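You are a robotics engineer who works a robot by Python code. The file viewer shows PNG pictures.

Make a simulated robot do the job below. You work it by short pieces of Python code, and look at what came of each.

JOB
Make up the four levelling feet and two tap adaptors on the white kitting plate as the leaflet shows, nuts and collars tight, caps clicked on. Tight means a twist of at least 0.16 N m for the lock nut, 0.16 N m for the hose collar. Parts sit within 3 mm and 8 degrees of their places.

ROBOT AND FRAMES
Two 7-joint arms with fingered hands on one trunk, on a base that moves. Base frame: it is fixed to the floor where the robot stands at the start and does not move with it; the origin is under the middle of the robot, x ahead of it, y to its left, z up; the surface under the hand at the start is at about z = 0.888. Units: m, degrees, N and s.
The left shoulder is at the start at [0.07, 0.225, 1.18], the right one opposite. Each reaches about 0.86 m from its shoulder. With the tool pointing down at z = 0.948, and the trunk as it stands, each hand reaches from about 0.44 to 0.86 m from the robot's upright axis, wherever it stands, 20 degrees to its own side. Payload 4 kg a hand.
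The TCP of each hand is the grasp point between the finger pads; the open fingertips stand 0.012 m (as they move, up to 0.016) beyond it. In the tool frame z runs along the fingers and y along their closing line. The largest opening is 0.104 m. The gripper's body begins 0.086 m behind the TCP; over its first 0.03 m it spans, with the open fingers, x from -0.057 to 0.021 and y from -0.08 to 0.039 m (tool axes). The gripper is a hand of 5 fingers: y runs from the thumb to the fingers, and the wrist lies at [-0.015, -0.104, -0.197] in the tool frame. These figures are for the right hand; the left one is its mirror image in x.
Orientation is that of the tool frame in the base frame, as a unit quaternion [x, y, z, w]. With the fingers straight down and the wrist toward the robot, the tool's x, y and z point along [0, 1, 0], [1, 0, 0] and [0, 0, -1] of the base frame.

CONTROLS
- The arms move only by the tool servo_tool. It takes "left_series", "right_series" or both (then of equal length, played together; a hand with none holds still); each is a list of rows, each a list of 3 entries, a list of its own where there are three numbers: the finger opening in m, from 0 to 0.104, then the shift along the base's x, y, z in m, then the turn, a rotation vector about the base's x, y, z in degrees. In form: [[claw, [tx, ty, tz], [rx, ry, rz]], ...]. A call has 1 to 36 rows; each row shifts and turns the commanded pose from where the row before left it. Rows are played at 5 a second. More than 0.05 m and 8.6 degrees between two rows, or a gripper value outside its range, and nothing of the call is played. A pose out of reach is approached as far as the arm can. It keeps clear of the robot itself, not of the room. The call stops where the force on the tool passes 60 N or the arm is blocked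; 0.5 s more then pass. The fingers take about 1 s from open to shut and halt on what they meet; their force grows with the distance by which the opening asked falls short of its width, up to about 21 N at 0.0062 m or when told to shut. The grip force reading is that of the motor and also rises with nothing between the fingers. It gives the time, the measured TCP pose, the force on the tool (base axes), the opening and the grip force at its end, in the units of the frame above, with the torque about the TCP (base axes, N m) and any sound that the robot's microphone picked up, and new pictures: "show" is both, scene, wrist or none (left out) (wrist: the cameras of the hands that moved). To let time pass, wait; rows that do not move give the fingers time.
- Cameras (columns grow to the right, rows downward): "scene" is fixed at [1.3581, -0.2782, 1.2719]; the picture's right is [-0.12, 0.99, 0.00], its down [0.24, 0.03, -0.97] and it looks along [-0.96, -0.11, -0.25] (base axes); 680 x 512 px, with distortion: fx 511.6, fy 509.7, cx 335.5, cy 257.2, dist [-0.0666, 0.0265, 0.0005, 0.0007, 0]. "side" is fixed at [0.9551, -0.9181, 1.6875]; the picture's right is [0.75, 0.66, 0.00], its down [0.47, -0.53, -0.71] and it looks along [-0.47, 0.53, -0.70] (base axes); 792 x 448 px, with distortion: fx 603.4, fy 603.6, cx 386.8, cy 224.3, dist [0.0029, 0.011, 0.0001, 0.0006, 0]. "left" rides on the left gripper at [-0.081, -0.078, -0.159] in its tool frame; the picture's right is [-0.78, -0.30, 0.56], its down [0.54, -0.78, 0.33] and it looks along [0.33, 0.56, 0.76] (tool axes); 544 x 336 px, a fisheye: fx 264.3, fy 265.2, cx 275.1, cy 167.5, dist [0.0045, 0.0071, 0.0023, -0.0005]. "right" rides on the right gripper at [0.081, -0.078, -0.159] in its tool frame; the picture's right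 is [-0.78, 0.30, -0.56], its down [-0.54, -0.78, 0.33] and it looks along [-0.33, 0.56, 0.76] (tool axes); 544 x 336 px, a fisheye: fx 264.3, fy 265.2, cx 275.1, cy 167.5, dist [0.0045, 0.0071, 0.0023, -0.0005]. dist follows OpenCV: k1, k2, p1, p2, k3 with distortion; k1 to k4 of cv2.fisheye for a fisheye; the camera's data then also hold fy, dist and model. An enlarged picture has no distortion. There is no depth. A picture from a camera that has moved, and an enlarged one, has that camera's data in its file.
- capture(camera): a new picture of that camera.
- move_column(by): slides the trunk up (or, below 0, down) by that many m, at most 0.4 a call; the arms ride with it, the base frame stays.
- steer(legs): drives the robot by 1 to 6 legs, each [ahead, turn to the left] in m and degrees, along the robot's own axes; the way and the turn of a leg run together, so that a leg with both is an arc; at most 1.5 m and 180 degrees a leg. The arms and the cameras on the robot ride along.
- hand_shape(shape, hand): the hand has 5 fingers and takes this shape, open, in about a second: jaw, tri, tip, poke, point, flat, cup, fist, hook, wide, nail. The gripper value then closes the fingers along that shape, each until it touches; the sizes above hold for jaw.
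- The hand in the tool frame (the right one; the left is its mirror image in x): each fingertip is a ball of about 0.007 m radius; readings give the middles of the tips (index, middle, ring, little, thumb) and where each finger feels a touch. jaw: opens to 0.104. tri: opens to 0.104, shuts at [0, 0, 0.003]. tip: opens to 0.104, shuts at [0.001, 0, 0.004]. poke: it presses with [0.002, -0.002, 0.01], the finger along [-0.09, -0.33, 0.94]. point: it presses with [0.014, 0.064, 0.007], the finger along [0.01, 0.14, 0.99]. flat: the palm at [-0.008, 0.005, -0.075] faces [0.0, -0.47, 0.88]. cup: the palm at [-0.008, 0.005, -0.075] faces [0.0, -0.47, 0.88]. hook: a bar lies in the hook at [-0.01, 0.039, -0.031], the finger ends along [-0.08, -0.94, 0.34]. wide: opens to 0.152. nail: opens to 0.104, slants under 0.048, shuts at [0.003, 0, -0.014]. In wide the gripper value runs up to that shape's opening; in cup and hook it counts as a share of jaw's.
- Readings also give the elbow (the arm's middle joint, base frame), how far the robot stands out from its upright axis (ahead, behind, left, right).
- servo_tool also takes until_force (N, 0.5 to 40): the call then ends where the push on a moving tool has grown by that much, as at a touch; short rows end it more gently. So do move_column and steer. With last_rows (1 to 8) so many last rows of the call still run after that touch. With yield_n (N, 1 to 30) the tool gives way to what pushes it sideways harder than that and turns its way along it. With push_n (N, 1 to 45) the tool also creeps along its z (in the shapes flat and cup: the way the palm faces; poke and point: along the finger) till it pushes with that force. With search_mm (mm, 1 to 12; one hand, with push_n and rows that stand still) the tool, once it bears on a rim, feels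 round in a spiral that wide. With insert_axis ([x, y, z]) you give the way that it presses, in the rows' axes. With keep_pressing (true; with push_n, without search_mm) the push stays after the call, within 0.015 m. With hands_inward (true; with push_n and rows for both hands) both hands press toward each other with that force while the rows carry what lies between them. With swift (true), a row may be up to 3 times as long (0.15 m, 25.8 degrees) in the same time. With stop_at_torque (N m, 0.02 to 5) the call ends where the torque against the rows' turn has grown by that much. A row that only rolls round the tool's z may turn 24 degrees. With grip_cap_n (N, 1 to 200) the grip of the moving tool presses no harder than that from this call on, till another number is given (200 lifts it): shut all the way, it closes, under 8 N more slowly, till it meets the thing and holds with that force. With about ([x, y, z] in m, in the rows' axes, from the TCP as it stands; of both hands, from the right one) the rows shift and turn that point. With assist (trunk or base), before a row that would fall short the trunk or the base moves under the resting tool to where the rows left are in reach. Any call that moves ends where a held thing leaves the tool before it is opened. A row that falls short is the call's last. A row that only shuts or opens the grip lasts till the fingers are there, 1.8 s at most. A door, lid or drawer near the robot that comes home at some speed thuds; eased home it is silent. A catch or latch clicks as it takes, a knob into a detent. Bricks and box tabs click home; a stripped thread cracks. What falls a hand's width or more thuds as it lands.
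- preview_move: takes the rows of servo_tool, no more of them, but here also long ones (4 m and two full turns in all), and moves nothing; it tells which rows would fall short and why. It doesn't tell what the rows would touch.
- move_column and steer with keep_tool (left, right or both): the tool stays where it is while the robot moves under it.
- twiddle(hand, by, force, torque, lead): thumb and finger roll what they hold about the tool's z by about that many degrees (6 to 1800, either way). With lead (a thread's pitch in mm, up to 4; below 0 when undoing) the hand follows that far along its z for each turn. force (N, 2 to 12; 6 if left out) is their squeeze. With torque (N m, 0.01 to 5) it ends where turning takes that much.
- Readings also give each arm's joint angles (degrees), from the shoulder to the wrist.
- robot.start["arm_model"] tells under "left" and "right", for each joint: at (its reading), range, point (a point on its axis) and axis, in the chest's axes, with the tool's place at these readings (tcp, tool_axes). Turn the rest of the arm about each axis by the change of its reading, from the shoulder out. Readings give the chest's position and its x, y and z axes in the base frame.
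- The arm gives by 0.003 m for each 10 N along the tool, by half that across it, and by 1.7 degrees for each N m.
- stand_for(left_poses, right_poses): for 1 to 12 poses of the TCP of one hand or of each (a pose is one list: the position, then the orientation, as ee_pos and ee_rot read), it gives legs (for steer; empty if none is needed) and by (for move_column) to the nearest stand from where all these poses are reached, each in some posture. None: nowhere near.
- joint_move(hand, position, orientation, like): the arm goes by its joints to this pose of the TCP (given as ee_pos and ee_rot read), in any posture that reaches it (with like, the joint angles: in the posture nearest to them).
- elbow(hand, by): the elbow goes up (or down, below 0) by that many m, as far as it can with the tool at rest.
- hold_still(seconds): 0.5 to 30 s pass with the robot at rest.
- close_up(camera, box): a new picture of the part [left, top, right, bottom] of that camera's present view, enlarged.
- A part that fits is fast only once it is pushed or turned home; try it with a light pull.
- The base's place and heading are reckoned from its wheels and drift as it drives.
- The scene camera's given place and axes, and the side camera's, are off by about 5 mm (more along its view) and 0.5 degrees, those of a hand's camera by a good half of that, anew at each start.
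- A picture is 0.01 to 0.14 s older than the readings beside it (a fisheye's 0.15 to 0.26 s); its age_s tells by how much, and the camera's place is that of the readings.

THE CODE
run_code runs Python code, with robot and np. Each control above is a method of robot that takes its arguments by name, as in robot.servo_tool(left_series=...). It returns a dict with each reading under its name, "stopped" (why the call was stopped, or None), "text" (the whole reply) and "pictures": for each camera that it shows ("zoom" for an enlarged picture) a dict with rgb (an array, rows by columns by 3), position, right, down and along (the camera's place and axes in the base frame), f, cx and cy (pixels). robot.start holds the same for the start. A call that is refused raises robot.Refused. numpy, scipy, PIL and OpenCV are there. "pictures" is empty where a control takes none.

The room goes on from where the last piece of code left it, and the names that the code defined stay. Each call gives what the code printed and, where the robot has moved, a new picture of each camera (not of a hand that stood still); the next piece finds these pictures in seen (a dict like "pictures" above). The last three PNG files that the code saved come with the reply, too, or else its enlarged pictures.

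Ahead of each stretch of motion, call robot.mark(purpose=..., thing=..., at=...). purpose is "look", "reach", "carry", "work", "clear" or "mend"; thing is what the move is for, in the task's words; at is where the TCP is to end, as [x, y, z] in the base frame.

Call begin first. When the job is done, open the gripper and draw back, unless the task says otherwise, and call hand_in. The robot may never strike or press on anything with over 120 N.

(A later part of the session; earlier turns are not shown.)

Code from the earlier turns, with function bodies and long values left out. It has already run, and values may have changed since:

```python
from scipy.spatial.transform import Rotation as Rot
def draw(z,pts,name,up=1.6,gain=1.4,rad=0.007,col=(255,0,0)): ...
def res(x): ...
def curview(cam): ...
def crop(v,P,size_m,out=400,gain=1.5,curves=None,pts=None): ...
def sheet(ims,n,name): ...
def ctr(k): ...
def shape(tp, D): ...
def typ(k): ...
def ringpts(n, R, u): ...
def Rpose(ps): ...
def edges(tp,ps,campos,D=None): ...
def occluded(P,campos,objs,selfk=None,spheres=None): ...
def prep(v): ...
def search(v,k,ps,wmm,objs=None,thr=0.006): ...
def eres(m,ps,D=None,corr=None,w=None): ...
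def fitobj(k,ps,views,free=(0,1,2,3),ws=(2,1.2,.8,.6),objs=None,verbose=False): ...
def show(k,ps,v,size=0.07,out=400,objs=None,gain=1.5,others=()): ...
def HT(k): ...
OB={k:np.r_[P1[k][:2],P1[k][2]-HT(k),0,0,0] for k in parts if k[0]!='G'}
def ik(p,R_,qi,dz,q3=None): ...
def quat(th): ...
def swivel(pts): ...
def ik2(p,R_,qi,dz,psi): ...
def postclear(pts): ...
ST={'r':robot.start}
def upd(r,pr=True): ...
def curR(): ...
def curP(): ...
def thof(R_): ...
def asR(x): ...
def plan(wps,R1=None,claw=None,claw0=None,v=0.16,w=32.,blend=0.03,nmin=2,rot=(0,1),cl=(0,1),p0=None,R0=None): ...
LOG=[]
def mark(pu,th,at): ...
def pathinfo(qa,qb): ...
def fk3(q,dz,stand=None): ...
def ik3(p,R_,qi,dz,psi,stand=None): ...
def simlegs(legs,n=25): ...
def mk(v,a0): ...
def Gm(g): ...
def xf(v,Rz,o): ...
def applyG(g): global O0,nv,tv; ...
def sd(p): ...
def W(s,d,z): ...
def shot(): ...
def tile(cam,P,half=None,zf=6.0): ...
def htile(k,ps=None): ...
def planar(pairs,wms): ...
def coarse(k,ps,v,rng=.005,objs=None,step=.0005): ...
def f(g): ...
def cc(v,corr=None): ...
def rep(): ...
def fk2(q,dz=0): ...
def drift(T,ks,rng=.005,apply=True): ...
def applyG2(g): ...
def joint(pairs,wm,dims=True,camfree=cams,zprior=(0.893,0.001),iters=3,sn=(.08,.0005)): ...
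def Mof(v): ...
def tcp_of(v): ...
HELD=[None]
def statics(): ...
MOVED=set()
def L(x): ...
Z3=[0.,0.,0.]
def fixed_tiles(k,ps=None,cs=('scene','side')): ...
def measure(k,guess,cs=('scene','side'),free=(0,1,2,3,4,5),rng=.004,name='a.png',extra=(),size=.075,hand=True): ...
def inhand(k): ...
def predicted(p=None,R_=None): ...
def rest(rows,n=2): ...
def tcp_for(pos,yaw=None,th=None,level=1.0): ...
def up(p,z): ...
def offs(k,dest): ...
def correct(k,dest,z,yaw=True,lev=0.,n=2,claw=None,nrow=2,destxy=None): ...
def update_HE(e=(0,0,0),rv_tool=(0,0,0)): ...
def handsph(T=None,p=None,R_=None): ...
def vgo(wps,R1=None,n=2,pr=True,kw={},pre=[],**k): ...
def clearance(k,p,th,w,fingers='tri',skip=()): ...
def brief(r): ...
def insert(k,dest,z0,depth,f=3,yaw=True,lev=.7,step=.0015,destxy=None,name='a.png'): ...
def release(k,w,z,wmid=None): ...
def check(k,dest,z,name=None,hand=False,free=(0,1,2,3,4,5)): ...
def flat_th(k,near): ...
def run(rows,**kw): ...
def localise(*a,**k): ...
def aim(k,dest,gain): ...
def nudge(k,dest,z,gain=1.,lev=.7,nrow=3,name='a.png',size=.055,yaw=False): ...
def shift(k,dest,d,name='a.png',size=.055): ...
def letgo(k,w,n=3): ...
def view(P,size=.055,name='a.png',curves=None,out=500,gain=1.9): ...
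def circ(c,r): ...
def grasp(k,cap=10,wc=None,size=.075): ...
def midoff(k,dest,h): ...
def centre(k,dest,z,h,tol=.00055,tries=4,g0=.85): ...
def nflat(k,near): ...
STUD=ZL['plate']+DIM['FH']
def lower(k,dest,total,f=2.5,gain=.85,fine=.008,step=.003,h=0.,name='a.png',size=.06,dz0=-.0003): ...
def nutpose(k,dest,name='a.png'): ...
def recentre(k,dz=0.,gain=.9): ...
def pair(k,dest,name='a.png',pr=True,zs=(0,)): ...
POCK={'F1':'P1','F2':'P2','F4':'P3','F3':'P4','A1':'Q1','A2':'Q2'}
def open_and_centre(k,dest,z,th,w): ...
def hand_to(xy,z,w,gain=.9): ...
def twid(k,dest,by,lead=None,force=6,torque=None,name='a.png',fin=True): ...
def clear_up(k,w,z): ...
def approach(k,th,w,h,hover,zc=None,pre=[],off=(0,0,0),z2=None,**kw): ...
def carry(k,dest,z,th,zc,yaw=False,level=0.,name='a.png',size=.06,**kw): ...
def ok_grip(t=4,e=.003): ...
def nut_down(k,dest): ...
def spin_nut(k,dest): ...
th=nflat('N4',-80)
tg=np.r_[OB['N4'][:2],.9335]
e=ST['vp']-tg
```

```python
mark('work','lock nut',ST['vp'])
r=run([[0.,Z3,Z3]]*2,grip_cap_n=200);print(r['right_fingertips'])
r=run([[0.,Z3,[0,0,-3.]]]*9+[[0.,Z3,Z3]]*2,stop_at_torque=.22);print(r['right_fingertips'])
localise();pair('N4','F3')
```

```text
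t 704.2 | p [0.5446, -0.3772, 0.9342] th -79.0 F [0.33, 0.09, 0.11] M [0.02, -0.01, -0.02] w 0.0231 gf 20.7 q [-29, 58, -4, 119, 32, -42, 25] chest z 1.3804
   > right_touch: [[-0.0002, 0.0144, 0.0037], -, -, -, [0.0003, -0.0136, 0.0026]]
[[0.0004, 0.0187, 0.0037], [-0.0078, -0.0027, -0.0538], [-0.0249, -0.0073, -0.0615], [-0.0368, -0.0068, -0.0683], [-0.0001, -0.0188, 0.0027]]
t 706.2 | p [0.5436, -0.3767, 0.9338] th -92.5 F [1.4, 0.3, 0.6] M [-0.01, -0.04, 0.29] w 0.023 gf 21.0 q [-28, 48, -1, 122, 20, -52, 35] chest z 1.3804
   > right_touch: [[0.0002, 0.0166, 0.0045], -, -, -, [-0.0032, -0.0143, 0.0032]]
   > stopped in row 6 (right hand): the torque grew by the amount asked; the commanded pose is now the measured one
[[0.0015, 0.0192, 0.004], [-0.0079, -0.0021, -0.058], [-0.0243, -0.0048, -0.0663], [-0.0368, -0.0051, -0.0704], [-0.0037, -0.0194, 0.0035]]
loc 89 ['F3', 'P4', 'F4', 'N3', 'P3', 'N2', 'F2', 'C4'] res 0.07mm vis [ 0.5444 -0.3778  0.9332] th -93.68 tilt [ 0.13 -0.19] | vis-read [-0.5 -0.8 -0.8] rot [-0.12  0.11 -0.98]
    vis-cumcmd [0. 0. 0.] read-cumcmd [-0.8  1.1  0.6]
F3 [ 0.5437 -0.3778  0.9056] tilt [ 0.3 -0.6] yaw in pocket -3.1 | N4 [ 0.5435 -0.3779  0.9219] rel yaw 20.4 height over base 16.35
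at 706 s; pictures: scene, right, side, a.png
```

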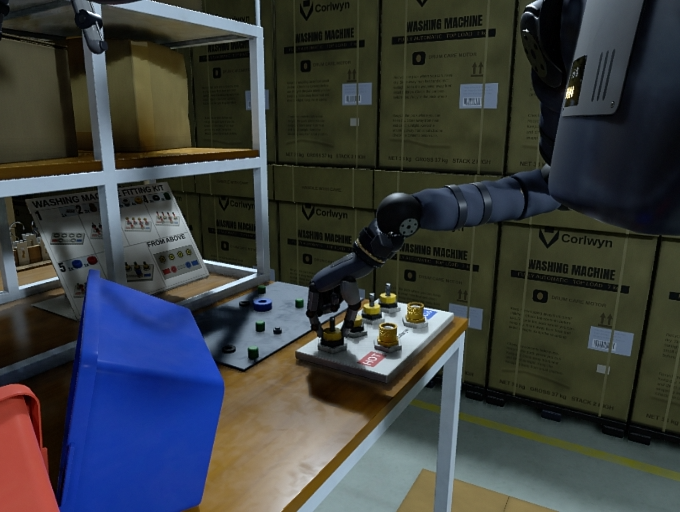

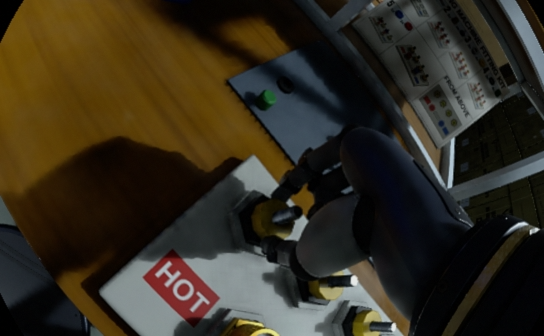

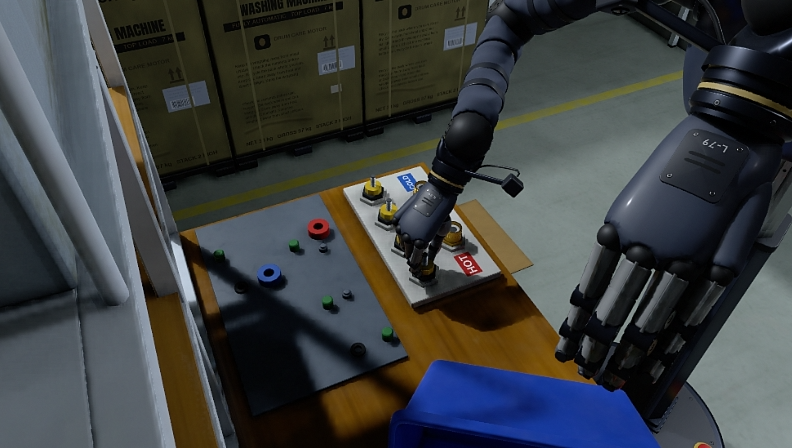

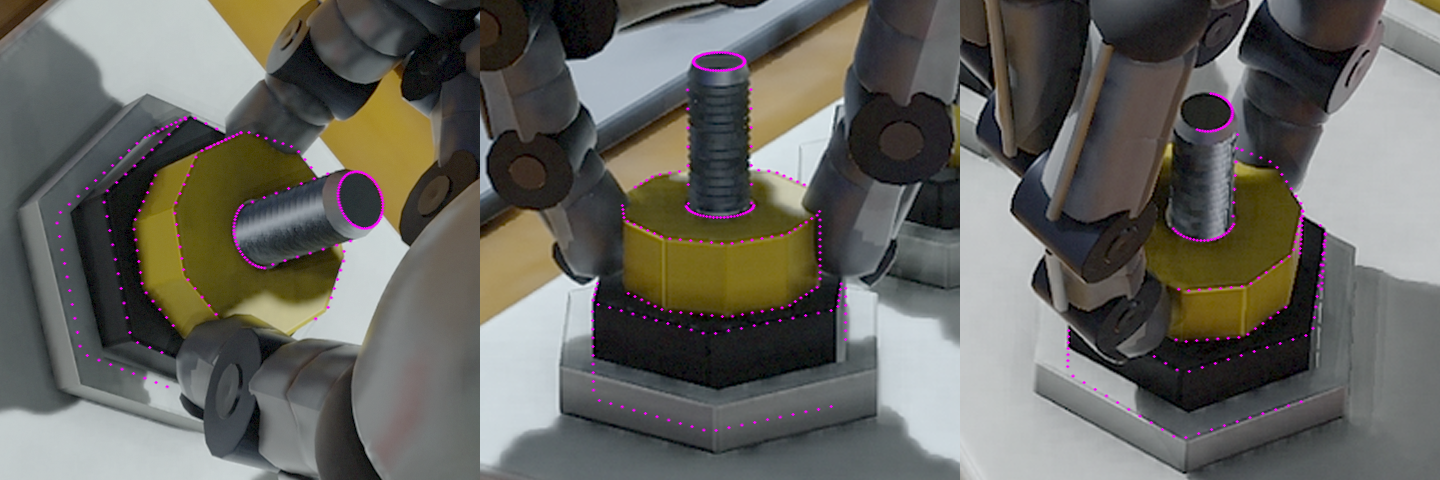

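```python
for k_ in ('C4','C3','C1','C2'):
    print(k_,[(th,clearance(k_,OB[k_][:3]+[0,0,.014],th,.030,'tip')[:2]) for th in (-85,-100,-115,-130)])
mark('clear','lock nut',up(ST['vp'],.984))
run([[.040,Z3,Z3]]*2+[[.040,[0,0,.002],Z3]],pr=False,grip_cap_n=10);HELD[0]=None;MOVED.discard('N4')
ST['vp']=ST['vp0']+[0,0,.002];ST['vR']=ST['vR0']
approach('C4',-93,.030,.0140,.016,zc=.984)
measure('C4',OB['C4'],free=(0,1),rng=.002,size=.07)
pair('N4','F3',name=None)
```

```text
C4 [(-85, [(np.float64(14.7), 'W2'), (np.float64(65.5), 'P4')]), (-100, [(np.float64(11.5), 'W2'), (np.float64(68.7), 'P4')]), (-115, [(np.float64(10.3), 'W2'), (np.float64(74.0), 'P4')]), (-130, [(np.float64(11.6), 'W2'), (np.float64(78.8), 'G2')])]
C3 [(-85, [(np.float64(-0.5), 'G2'), (np.float64(72.2), 'W2')]), (-100, [(np.float64(-3.0), 'G2'), (np.float64(74.9), 'B')]), (-115, [(np.float64(-2.5), 'G2'), (np.float64(76.6), 'B')]), (-130, [(np.float64(1.2), 'G2'), (np.float64(69.5), 'B')])]
C1 [(-85, [(np.float64(3.5), 'R'), (np.float64(20.7), 'B')]), (-100, [(np.float64(3.7), 'R'), (np.float64(20.6), 'G1')]), (-115, [(np.float64(6.7), 'R'), (np.float64(14.9), 'G1')]), (-130, [(np.float64(11.2), 'G1'), (np.float64(11.9), 'R')])]
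C2 [(-85, [(np.float64(23.5), 'rail'), (np.float64(36.7), 'post')]), (-100, [(np.float64(20.0), 'rail'), (np.float64(34.1), 'post')]), (-115, [(np.float64(18.4), 'rail'), (np.float64(37.7), 'post')]), (-130, [(np.float64(18.6), 'rail'), (np.float64(46.2), 'post')])]
t 710.7 | p [0.5755, -0.5057, 0.9239] th -92.5 F [0.31, 0.05, -0.13] M [0.03, 0.0, 0.01] w 0.032 gf 0.0 q [4, 39, -18, 103, 22, -60, 29] chest z 1.3804
loc 90 ['C4', 'C1'] res 0.05mm vis [ 0.5766 -0.506   0.9251] th -92.51 tilt [-0.23 -0.36] | vis-read [-0.7  0.1  0.1] rot [-0.55  0.33  0.13]
    vis-cumcmd [1.  1.  2.1] read-cumcmd [-0.1  1.3  0.8]
hover err [1.  1.  2.1]
C4 [ 0.5756 -0.507   0.8931] [21.6  0.   0. ] [('right', 96, 0.05), ('scene', 102, 0.14), ('side', 82, 0.1)]
F3 [ 0.5435 -0.3778  0.905 ] tilt [-0.1  0.1] yaw in pocket -2.8 | N4 [ 0.5436 -0.3779  0.9213] rel yaw 20.9 height over base 16.30
at 711 s; pictures: scene, right, side, a.png
```

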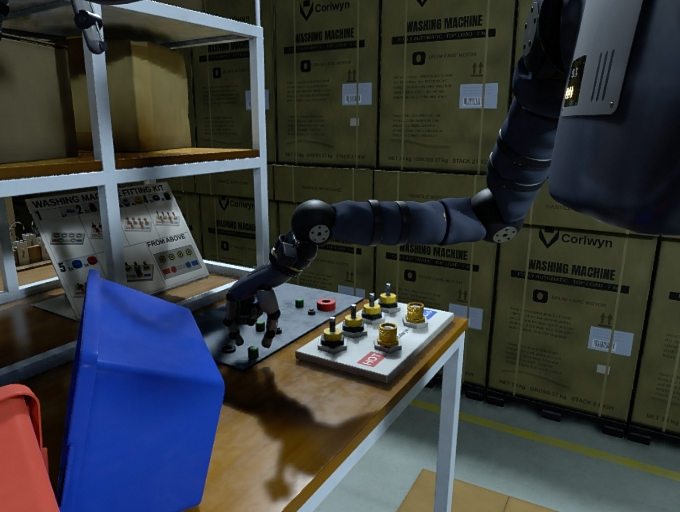

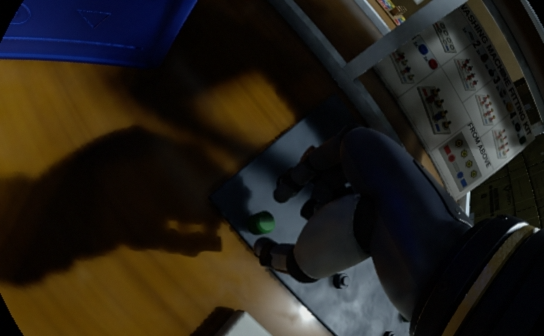

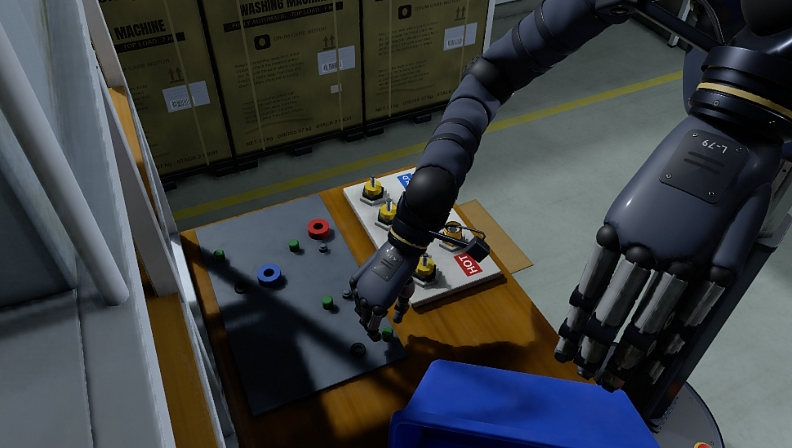

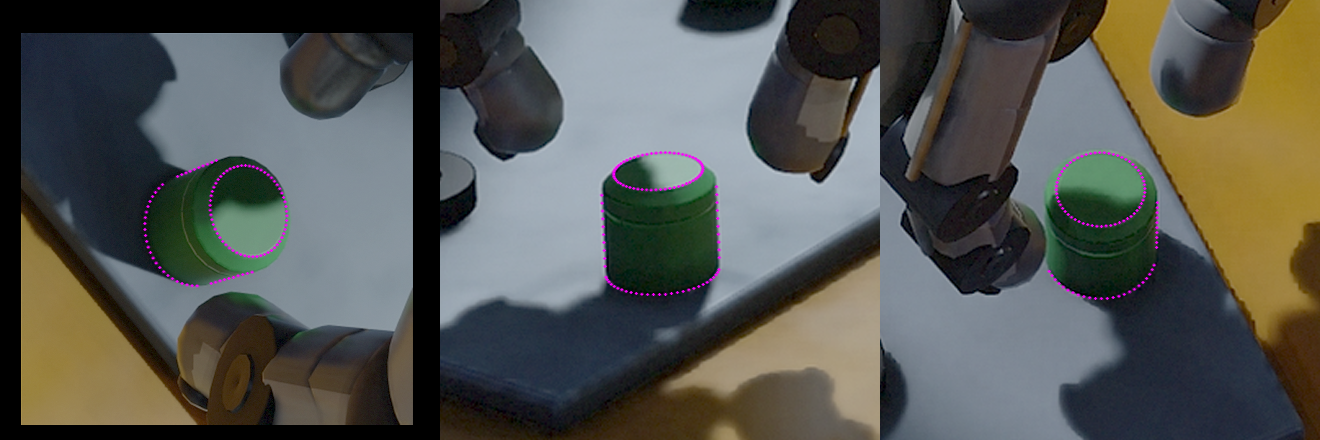

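```python
grasp('C4',cap=10,size=.06);ok_grip()
carry('C4','F3',STUD+.004,-93,.99)
```

```text
t 713.0 | p [0.574, -0.5069, 0.9048] th -92.5 F [0.05, -0.45, 1.31] M [-0.05, 0.03, 0.0] w 0.0134 gf 5.4 q [3, 38, -18, 100, 21, -57, 29] chest z 1.3804
   > right_touch: [[0.0017, 0.01, 0.0053], -, -, -, [0.0029, -0.008, 0.0018]]
[[0.0005, 0.013, 0.0049], [-0.0081, -0.0043, -0.0488], [-0.0247, -0.0068, -0.0577], [-0.0356, -0.0082, -0.0629], [0.0003, -0.0131, 0.0027]]
loc 91 [] res 0.00mm vis [ 0.5747 -0.5071  0.9066] th -92.66 tilt [0.27 0.15] | vis-read [0. 0. 0.] rot [0. 0. 0.]
    vis-cumcmd [-0.2  0.5  1. ] read-cumcmd [-0.9  0.8 -0.8]
grasp err [-0.9 -0.2 -0.5]
C4 [ 0.5764 -0.5076  0.8931] [21.6 -0.7 -0.6] [('right', 49, 0.17), ('scene', 95, 0.07), ('side', 68, 0.1)]
in hand: pos [ 1.6  0.4 13.5] axis [-0.3 -0.9]
t 715.5 | p [0.5415, -0.377, 0.9733] th -92.6 F [-0.01, -0.21, 0.5] M [0.03, -0.04, 0.03] w 0.0129 gf 4.8 q [-30, 52, 3, 128, 24, -57, 37] chest z 1.3794
   > right_touch: [[0.0017, 0.0087, 0.0038], -, -, -, [0.0029, -0.0077, 0.0017]]
loc 92 ['N4', 'F3', 'P4', 'N3', 'F4', 'P3', 'A2', 'Q2', 'N2'] res 0.07mm vis [ 0.5423 -0.3774  0.9729] th -92.66 tilt [ 0.14 -0.12] | vis-read [ 0.3 -1.2 -0.8] rot [-0.11 -0.09  0.1 ]
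    vis-cumcmd [ 0.2  0.5 -0.5] read-cumcmd [-0.6  0.9 -0.2]
C4 [ 0.5458 -0.3783  0.9598] [21.6  1.5 -0.1] [('right', 83, 0.06), ('scene', 102, 0.11), ('side', 75, 0.1)]
in hand: pos [ 3.5  0.7 13.1] axis [0.1 1.6]
offset to F3 xy mm [ 2.27 -0.44] z 0.9598 yaw 18.7 tilt [ 1.5 -0.1]
at 716 s; pictures: scene, right, side, a.png
```

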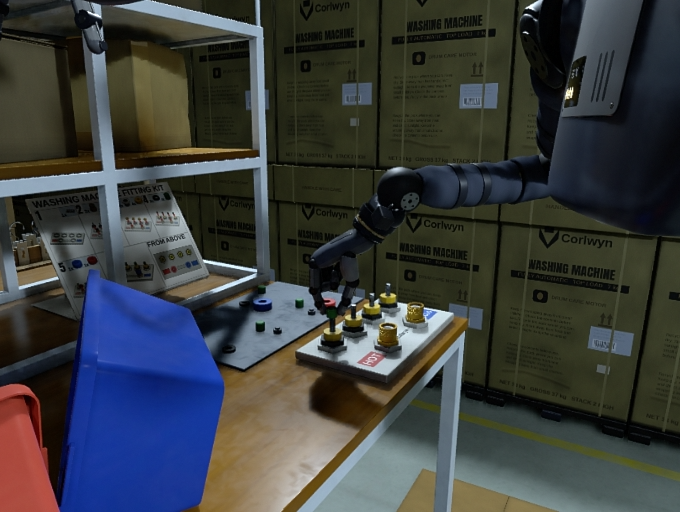

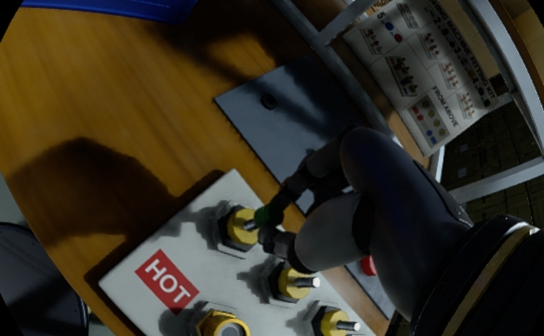

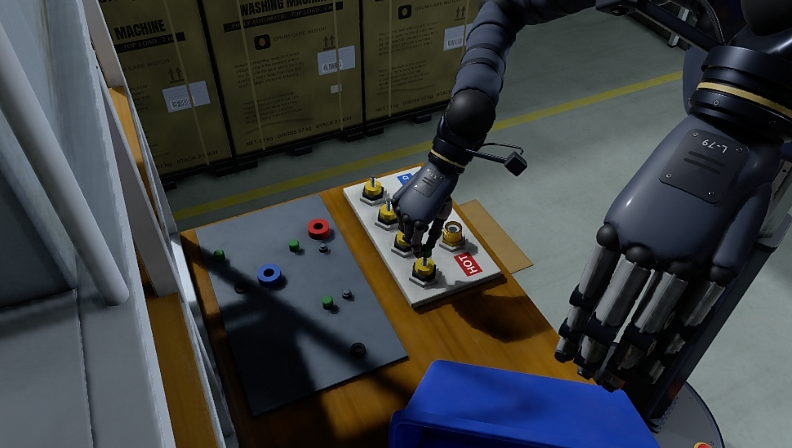

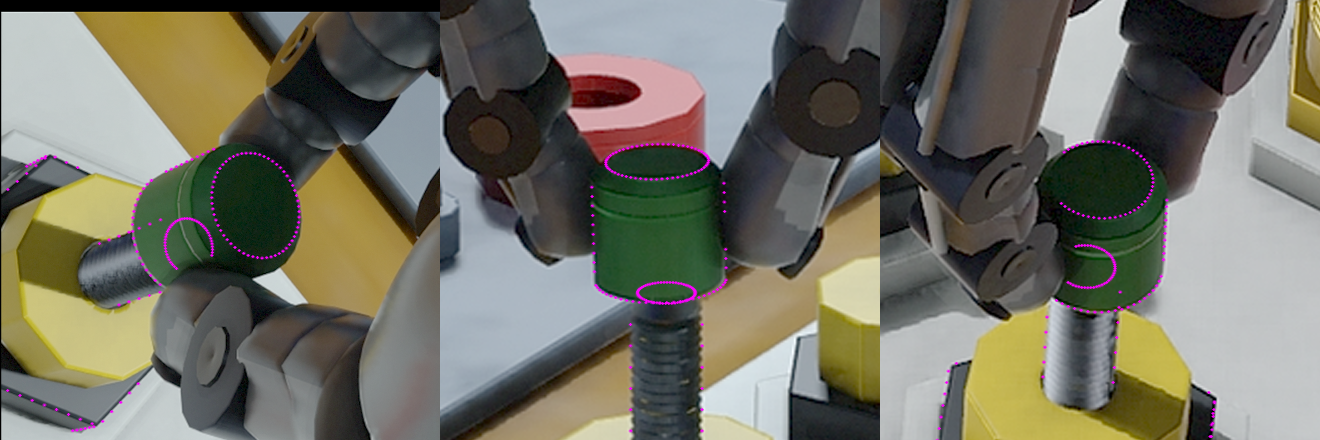

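```python
mark('carry','cap',ST['vp']-[0,0,.016])
ok=centre('C4','F3',STUD+.002,0.,tol=.0008,tries=2,g0=.9)
if ok: lower('C4','F3',.017,f=3,dz0=-.0002)
```

```text
mid offset [ 2.27 -0.44] dz -0.94
t 716.4 | p [0.5397, -0.3764, 0.9706] th -92.6 F [-0.12, -0.28, 0.24] M [0.02, 0.03, 0.01] w 0.0129 gf 4.7 q [-30, 52, 4, 128, 24, -57, 37] chest z 1.3794
   > right_touch: [[0.0023, 0.0087, 0.0046], -, -, -, [0.0031, -0.0077, 0.0019]]
loc 93 ['N4', 'F3', 'P4', 'N3', 'F4', 'A2', 'P3', 'Q2', 'N2'] res 0.07mm vis [ 0.5406 -0.3769  0.972 ] th -92.71 tilt [ 0.06 -0.08] | vis-read [-0.8 -1.2 -0.8] rot [-0.14  0.05 -0.  ]
    vis-cumcmd [ 0.5  0.6 -0.7] read-cumcmd [-0.3  1.1 -2. ]
C4 [ 0.544  -0.3777  0.9587] [21.6  1.8 -0. ] [('right', 85, 0.06), ('scene', 101, 0.12), ('side', 77, 0.07)]
in hand: pos [ 3.5  0.6 13.2] axis [0.1 1.8]
offset to F3 xy mm [0.51 0.15] z 0.9587 yaw 18.7 tilt [ 1.8 -0. ]
mid offset [0.51 0.15] dz 0.16
t 719.5 | p [0.5398, -0.3761, 0.958] th -92.6 F [0.3, 0.1, 0.9] M [-0.01, 0.01, -0.04] w 0.0136 gf 6.1 q [-30, 51, 2, 126, 23, -55, 36] chest z 1.3794
   > right_touch: [[0.0017, 0.0078, 0.0035], -, -, -, [0.0031, -0.0073, 0.0018]]
   > stopped in row 13 (right hand): the force on the tool changed by as much as was asked; the commanded pose now lies on the row's line, as far along as the tool got
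loc 94 ['N4', 'F3', 'P4', 'N3', 'F4', 'P3', 'A2', 'Q2', 'N2'] res 0.07mm vis [ 0.5392 -0.3765  0.9585] th -92.64 tilt [ 0.05 -0.18] | vis-read [-1.5  0.2 -0.8] rot [-0.18 -0.01  0.07]
    vis-cumcmd [0. 0. 0.] read-cumcmd [ 0.6  0.4 -0.5]
C4 [ 0.5434 -0.3772  0.9463] [21.6  0.8 -0.6] [('right', 84, 0.04), ('scene', 102, 0.12), ('side', 72, 0.08)]
in hand: pos [ 4.2  0.5 12.3] axis [-0.5  1. ]
offset to F3 xy mm [-0.15  0.67] z 0.9463 yaw 18.7 tilt [ 0.8 -0.6]
at 720 s; pictures: scene, right, side, a.png
```

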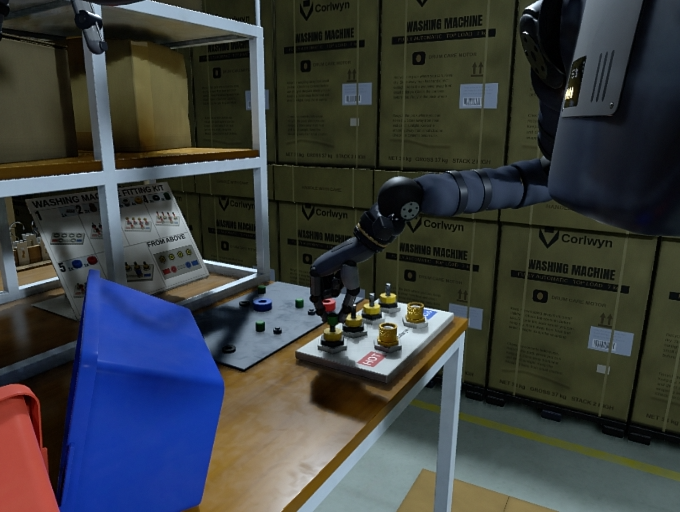

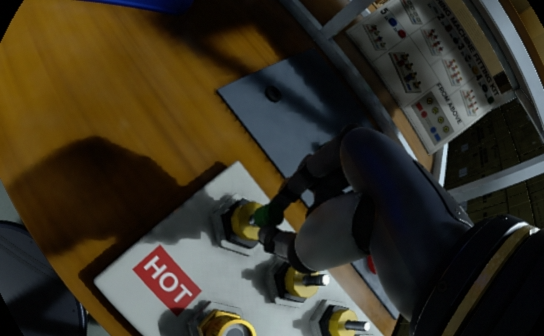

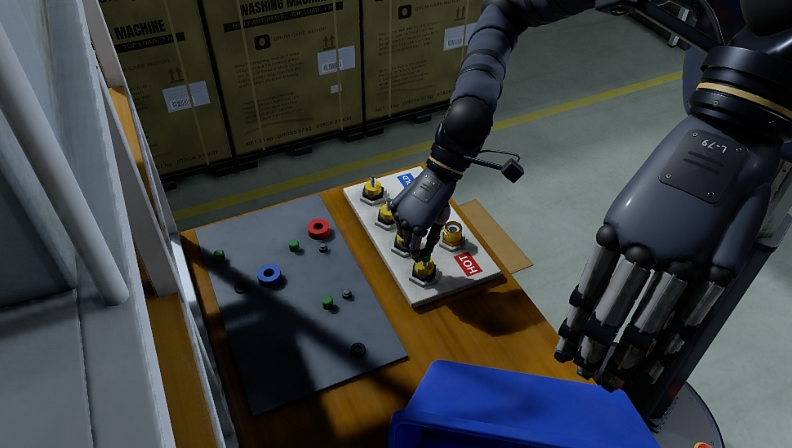

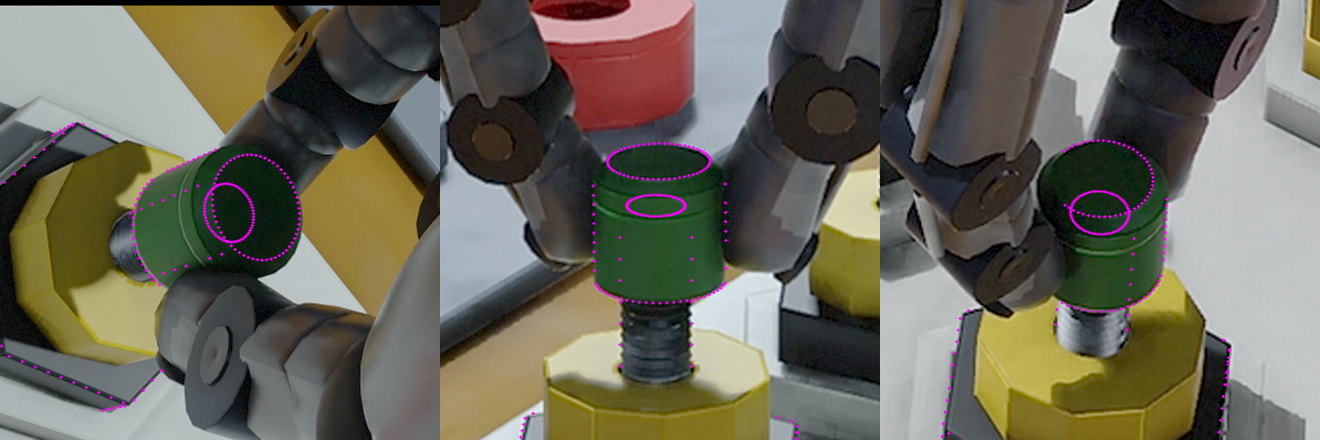

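```python
mark('work','cap',np.r_[OB['F3'][:2],.953])
e=OB['C4'][:2]-ST['vp'][:2]-ST['vR'][:2,0]*.0005
run(rest([[.025,Z3,Z3],[.025,L(np.r_[e/2,0]),Z3],[.025,L(np.r_[e/2,0]),Z3]],2),pr=False);localise();print((ST['vp'][:2]-OB['F3'][:2])*1e3)
measure('C4',OB['C4'],extra=['F3'],rng=.002,size=.06);offs('C4','F3');inhand('C4')
```

```text
loc 95 ['N4', 'F3', 'P4', 'N3', 'F4', 'P3', 'Q2', 'N2'] res 0.08mm vis [ 0.5425 -0.3784  0.9579] th -92.76 tilt [ 0.   -0.06] | vis-read [ 0.4 -0.7 -1. ] rot [-0.01  0.02 -0.01]
    vis-cumcmd [-0.3 -1.2 -0.6] read-cumcmd [-0.1 -1.1 -0. ]
[-0.9704 -0.5467]
C4 [ 0.5434 -0.3775  0.9464] [21.6 -0.3  0.2] [('right', 104, 0.06), ('scene', 102, 0.12), ('side', 73, 0.05)]
offset to F3 xy mm [-0.09  0.37] z 0.9464 yaw 18.7 tilt [-0.3  0.2]
in hand: pos [ 0.8 -1.  11.5] axis [ 0.2 -0.3]
at 722 s; pictures: scene, right, side, a.png
```

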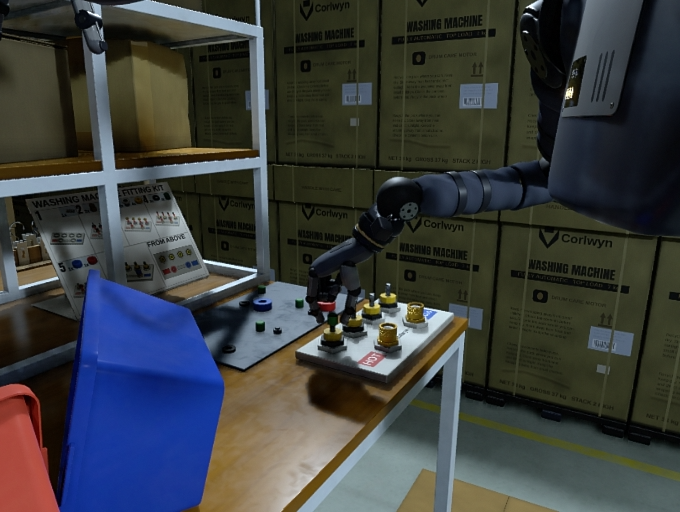

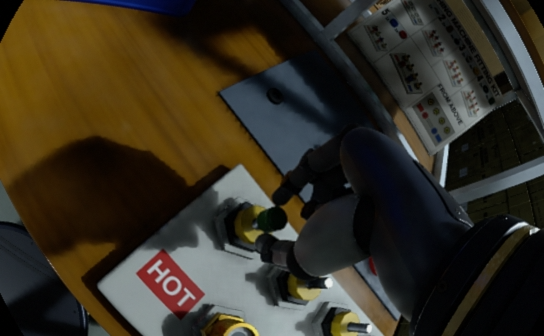

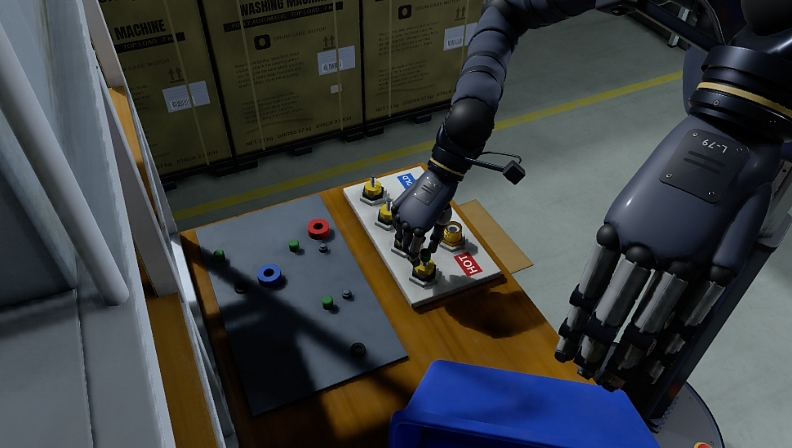

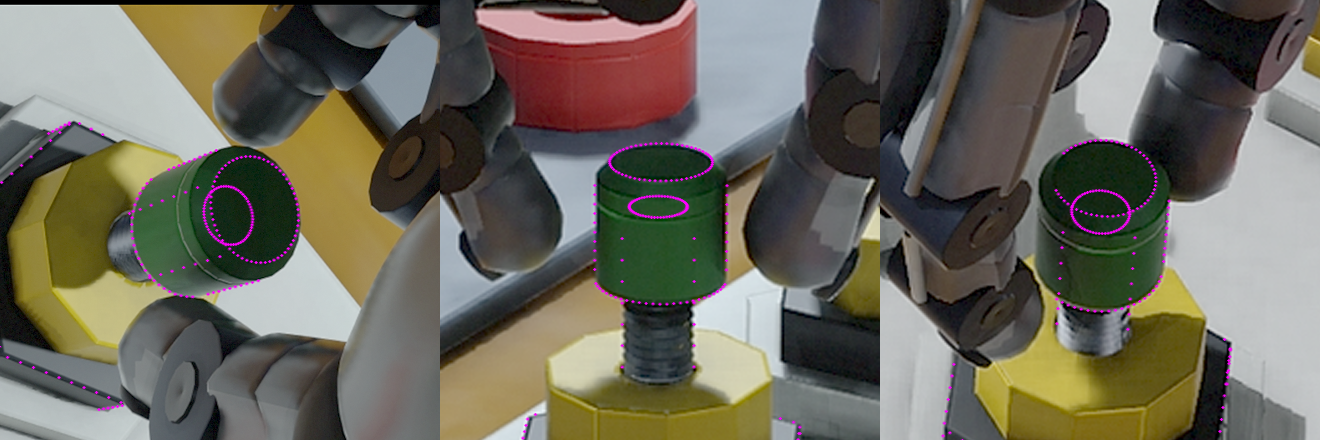

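```python
mark('work','cap',np.r_[OB['F3'][:2],.953])
r=run([[0.,Z3,Z3]],grip_cap_n=200)
r=run([[0.,[0,0,-.0015],Z3]]*8+[[0.,Z3,Z3]]*2,until_force=20)
localise();measure('C4',OB['C4']-[0,0,.002,0,0,0],extra=['F3'],rng=.003,size=.06);offs('C4','F3');inhand('C4')
```

```text
t 722.8 | p [0.5427, -0.3779, 0.9585] th -92.6 F [-0.09, 0.1, 0.45] M [-0.03, 0.02, 0.01] w 0.0121 gf 12.3 q [-29, 50, 2, 126, 23, -55, 36] chest z 1.3794
t 723.6 | p [0.5426, -0.3781, 0.9582] th -92.6 F [0.0, 0.5, 0.1] M [0.02, 0.02, -0.01] w 0.0 gf 14.2 q [-29, 50, 2, 126, 23, -55, 36] chest z 1.3794
   > stopped in row 1 (right hand): the held thing left the tool; the commanded pose is now the measured one
loc 96 ['N4', 'P4', 'F3', 'N3', 'F4', 'P3', 'Q2', 'N2'] res 0.07mm vis [ 0.5422 -0.3777  0.9569] th -92.72 tilt [-0.02 -0.04] | vis-read [ 0.3 -0.1 -1.7] rot [-0.02  0.05  0.03]
    vis-cumcmd [0. 0. 0.] read-cumcmd [ 0.4 -0.4  1.3]
C4 [ 0.5477 -0.3745  0.9479] [21.6  4.7 -4.1] [('right', 29, 0.11), ('scene', 45, 0.37), ('side', 33, 0.26)]
offset to F3 xy mm [4.17 3.34] z 0.9479 yaw 18.7 tilt [ 4.7 -4.1]
in hand: pos [ 5.3 -3.5  9. ] axis [-3.9  4.9]
at 724 s; pictures: scene, right, side, a.png
```

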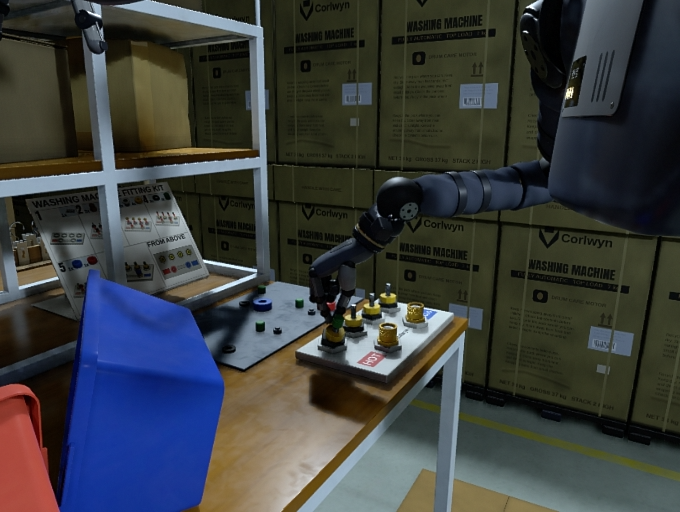

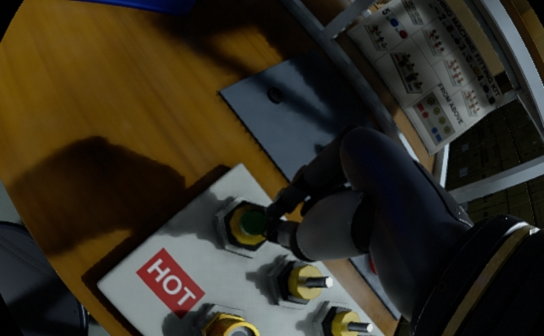

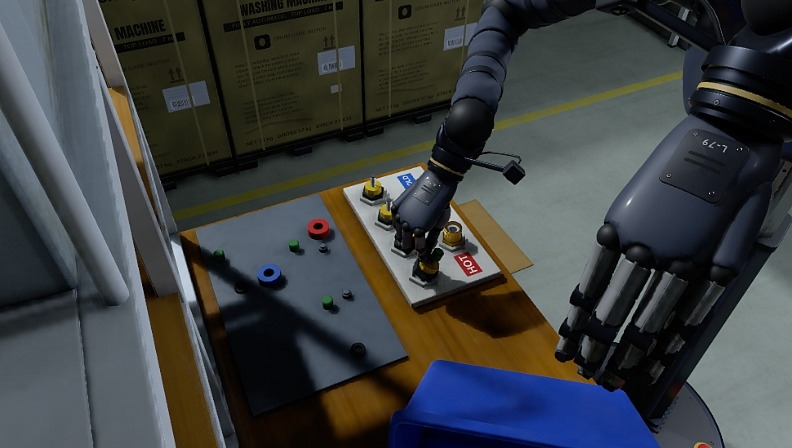

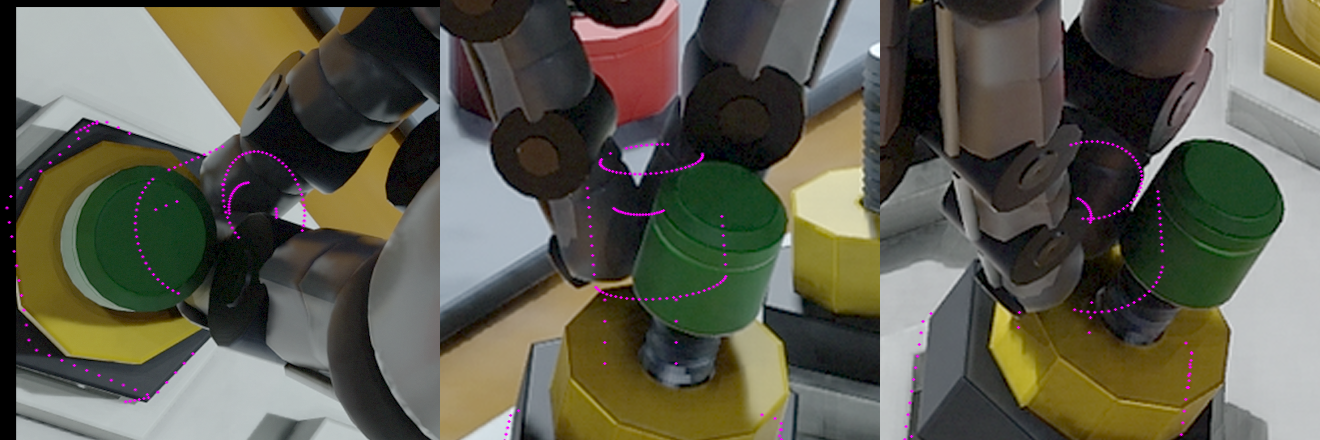

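```python
HELD[0]=None
vs=view(np.r_[OB['P4'][:2]+[.004,.002],.932],.095,out=520)
print(ST['r']['right_fingertips'],ST['r'].get('right_touch'))
```

```text
[[0.0024, 0.0044, 0.0038], [-0.0089, -0.0037, -0.0479], [-0.025, -0.0063, -0.0562], [-0.0362, -0.0083, -0.0635], [0.0004, -0.0064, 0.0032]] None
at 724 s; pictures: a.png
```

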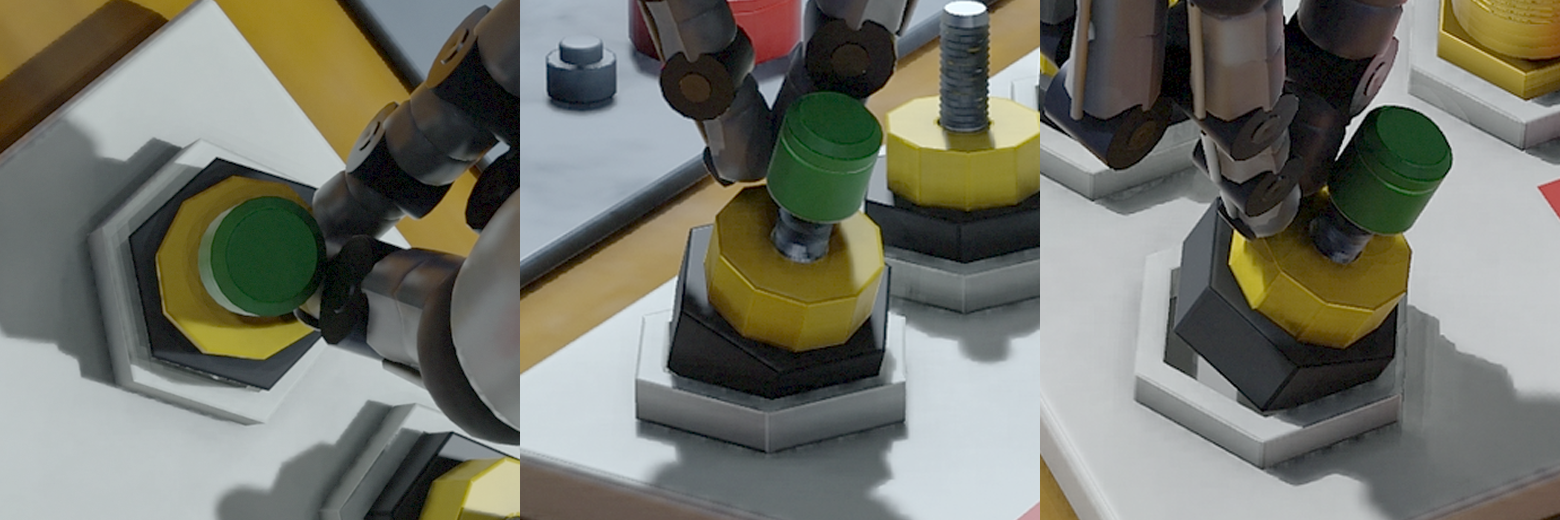

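```python
def stack_fit(F,N,Cc,tilts,dirs,hc=.0414,name='a.png'):
    base=OB[POCK[F]];g0=OB[F].copy();relN=OB[N][3]-OB[F][3]
    P=np.r_[base[:2],.93];vs=[v for v in [tile('right',P,half=60),tile('scene',P),tile('side',P)] if v is not None];best=[]
    for t in tilts:
        for a in dirs:
            u=np.array([np.cos(np.radians(a)),np.sin(np.radians(a))]);t_=np.radians(t)
            p=g0.copy();p[3]=g0[3]+np.radians(3);p[4:]=np.array([-u[1],u[0]])*t_
            p[:2]=base[:2]+u*(.0196-.008*np.tan(t_)-.019*np.cos(t_));p[2]=base[2]+.019*np.sin(t_)
            n=p.copy();n[:3]+=Rpose(p)@[0,0,.0162];n[3]+=relN
            n,sc=fitobj(N,n,vs,free=(0,1,2,3,4,5),ws=(2,1.3,.9,.6),objs={})
            best.append((sc,t,a,n))
    best.sort(key=lambda x:-x[0])
    for b in best[:4]: print(b[0],b[1],b[2],b[3][:3],np.degrees(b[3][3:]).round(1))
    n=best[0][3];f=n.copy();f[:3]-=Rpose(n)@[0,0,.0162];f[3]-=relN
    f,sc=fitobj(F,f,vs,free=(0,1,2,3,4,5),ws=(1.3,.9,.6),objs={N:n,POCK[F]:base},verbose=True)
    c=f.copy();c[:3]+=Rpose(f)@[0,0,hc];c,sc=fitobj(Cc,c,vs,free=(0,1,2,4,5),ws=(1.5,.9,.6),objs={},verbose=True)
    if name: sheet([show(N,n,v,.095,500,{F:f,N:n,Cc:c},1.9,others=[(F,f),(Cc,c),(POCK[F],base)]) for v in vs],len(vs),name)
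    return f,n,c
SAVE_F3=(OB['F3'].copy(),OB['N4'].copy())
f_,n_,c_=stack_fit('F3','N4','C4',(18,24,30),(15,35,55))
print('foot rel pocket',(f_[:3]-OB['P4'][:3])*1e3,'tilt',np.degrees(np.linalg.norm(f_[4:])),'dir',np.degrees(np.arctan2(-f_[4],f_[5])))
print('cap along axis',(Rpose(f_).T@(c_[:3]-f_[:3]))*1e3)
```

```text
290 18 35 [ 0.5481 -0.3744  0.9269] [ 14.  -13.8  19.5]
290 24 35 [ 0.5481 -0.3744  0.9269] [ 14.  -13.8  19.5]
290 30 35 [ 0.5481 -0.3744  0.9269] [ 14.  -13.8  19.5]
192 18 55 [ 0.5453 -0.3746  0.9257] [ 12.7 -11.5  17.8]
F3 [ 0.5429 -0.3783  0.9123] [ 65.1 -14.4  18.9] [('right', 44, 0.06), ('scene', 90, 0.15), ('side', 99, 0.12)]
C4 [ 0.5568 -0.3686  0.9501] [ 65.1 -16.5  16.1] [('right', 58, 0.06), ('scene', 106, 0.1), ('side', 105, 0.08)]
foot rel pocket [-0.6128 -0.5057  7.3873] tilt 23.719137849142324 dir 37.337544271335695
cap along axis [-0.0901 -0.6967 41.4091]
at 724 s; pictures: a.png
```

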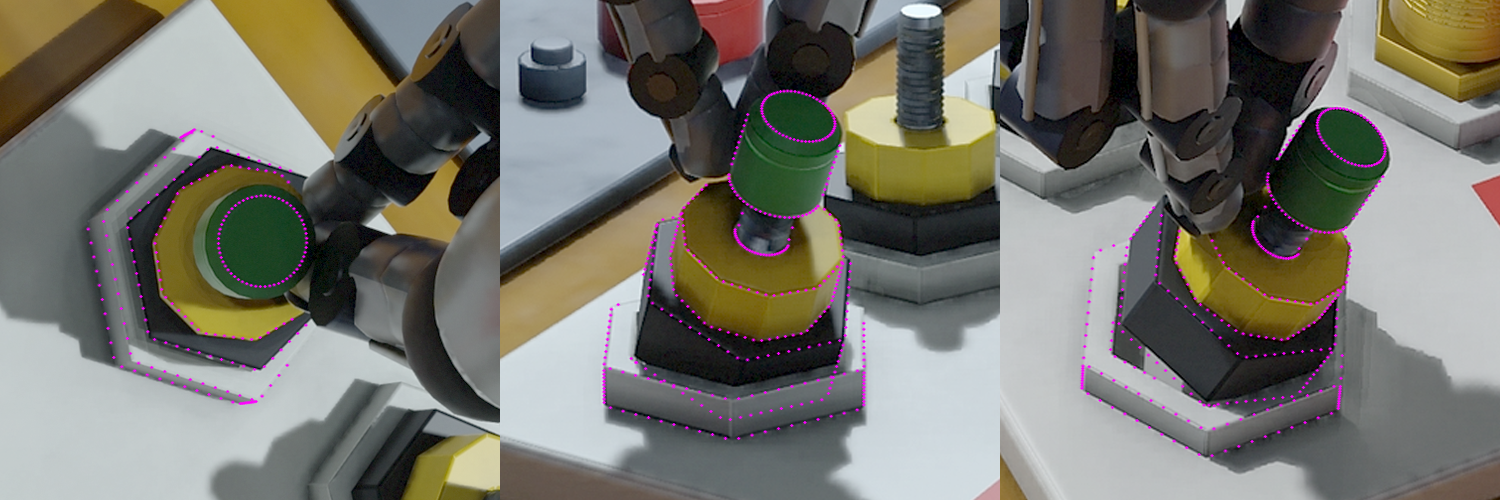

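```python
u=np.array([np.cos(np.radians(37)),np.sin(np.radians(37)),0])
tg=ST['vp']-u*.022+[0,0,.003]
mark('mend','levelling foot',tg)
vgo([tg],v=.025,claw=0.,n=3,kw=dict(grip_cap_n=8))
localise()
f_,n_,c_=stack_fit('F3','N4','C4',(0,12),(35,))
print('foot rel pocket',(f_[:3]-OB['P4'][:3])*1e3,'tilt',np.degrees(np.linalg.norm(f_[4:])),'dir',np.degrees(np.arctan2(-f_[4],f_[5])))
print('cap along axis',(Rpose(f_).T@(c_[:3]-f_[:3]))*1e3)
```

```text
t 725.8 | p [0.525, -0.3917, 0.9605] th -92.6 F [-0.14, -0.2, 0.06] M [-0.03, -0.02, -0.02] w 0.0 gf 8.1 q [-27, 53, 2, 123, 26, -54, 35] chest z 1.3794
loc 97 ['N4', 'P4', 'N3', 'F3', 'F4', 'P3', 'R', 'N2'] res 0.08mm vis [ 0.5252 -0.3915  0.9596] th -92.73 tilt [-0.01  0.04] | vis-read [-1.4 -1.6 -1.1] rot [-0.09  0.07  0.03]
    vis-cumcmd [ 0.6 -0.6 -0.3] read-cumcmd [ 0.4 -0.8  0.6]
387 0 35 [ 0.544  -0.378   0.9212] [14.1  0.2 -0.1]
184 12 35 [ 0.5446 -0.3744  0.9245] [16.5  3.1 11.2]
F3 [ 0.544  -0.3778  0.9047] [65.2  0.7 -0.4] [('right', 71, 0.09), ('scene', 108, 0.17), ('side', 77, 0.19)]
C4 [ 0.5442 -0.3784  0.9464] [65.2 -0.1 -0.1] [('right', 100, 0.09), ('scene', 108, 0.1), ('side', 103, 0.1)]
foot rel pocket [ 0.4982 -0.0195 -0.2253] tilt 0.8151419690355315 dir -121.95329015668932
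cap along axis [ 0.0794 -0.4407 41.7367]
at 729 s; pictures: scene, right, side, a.png
```

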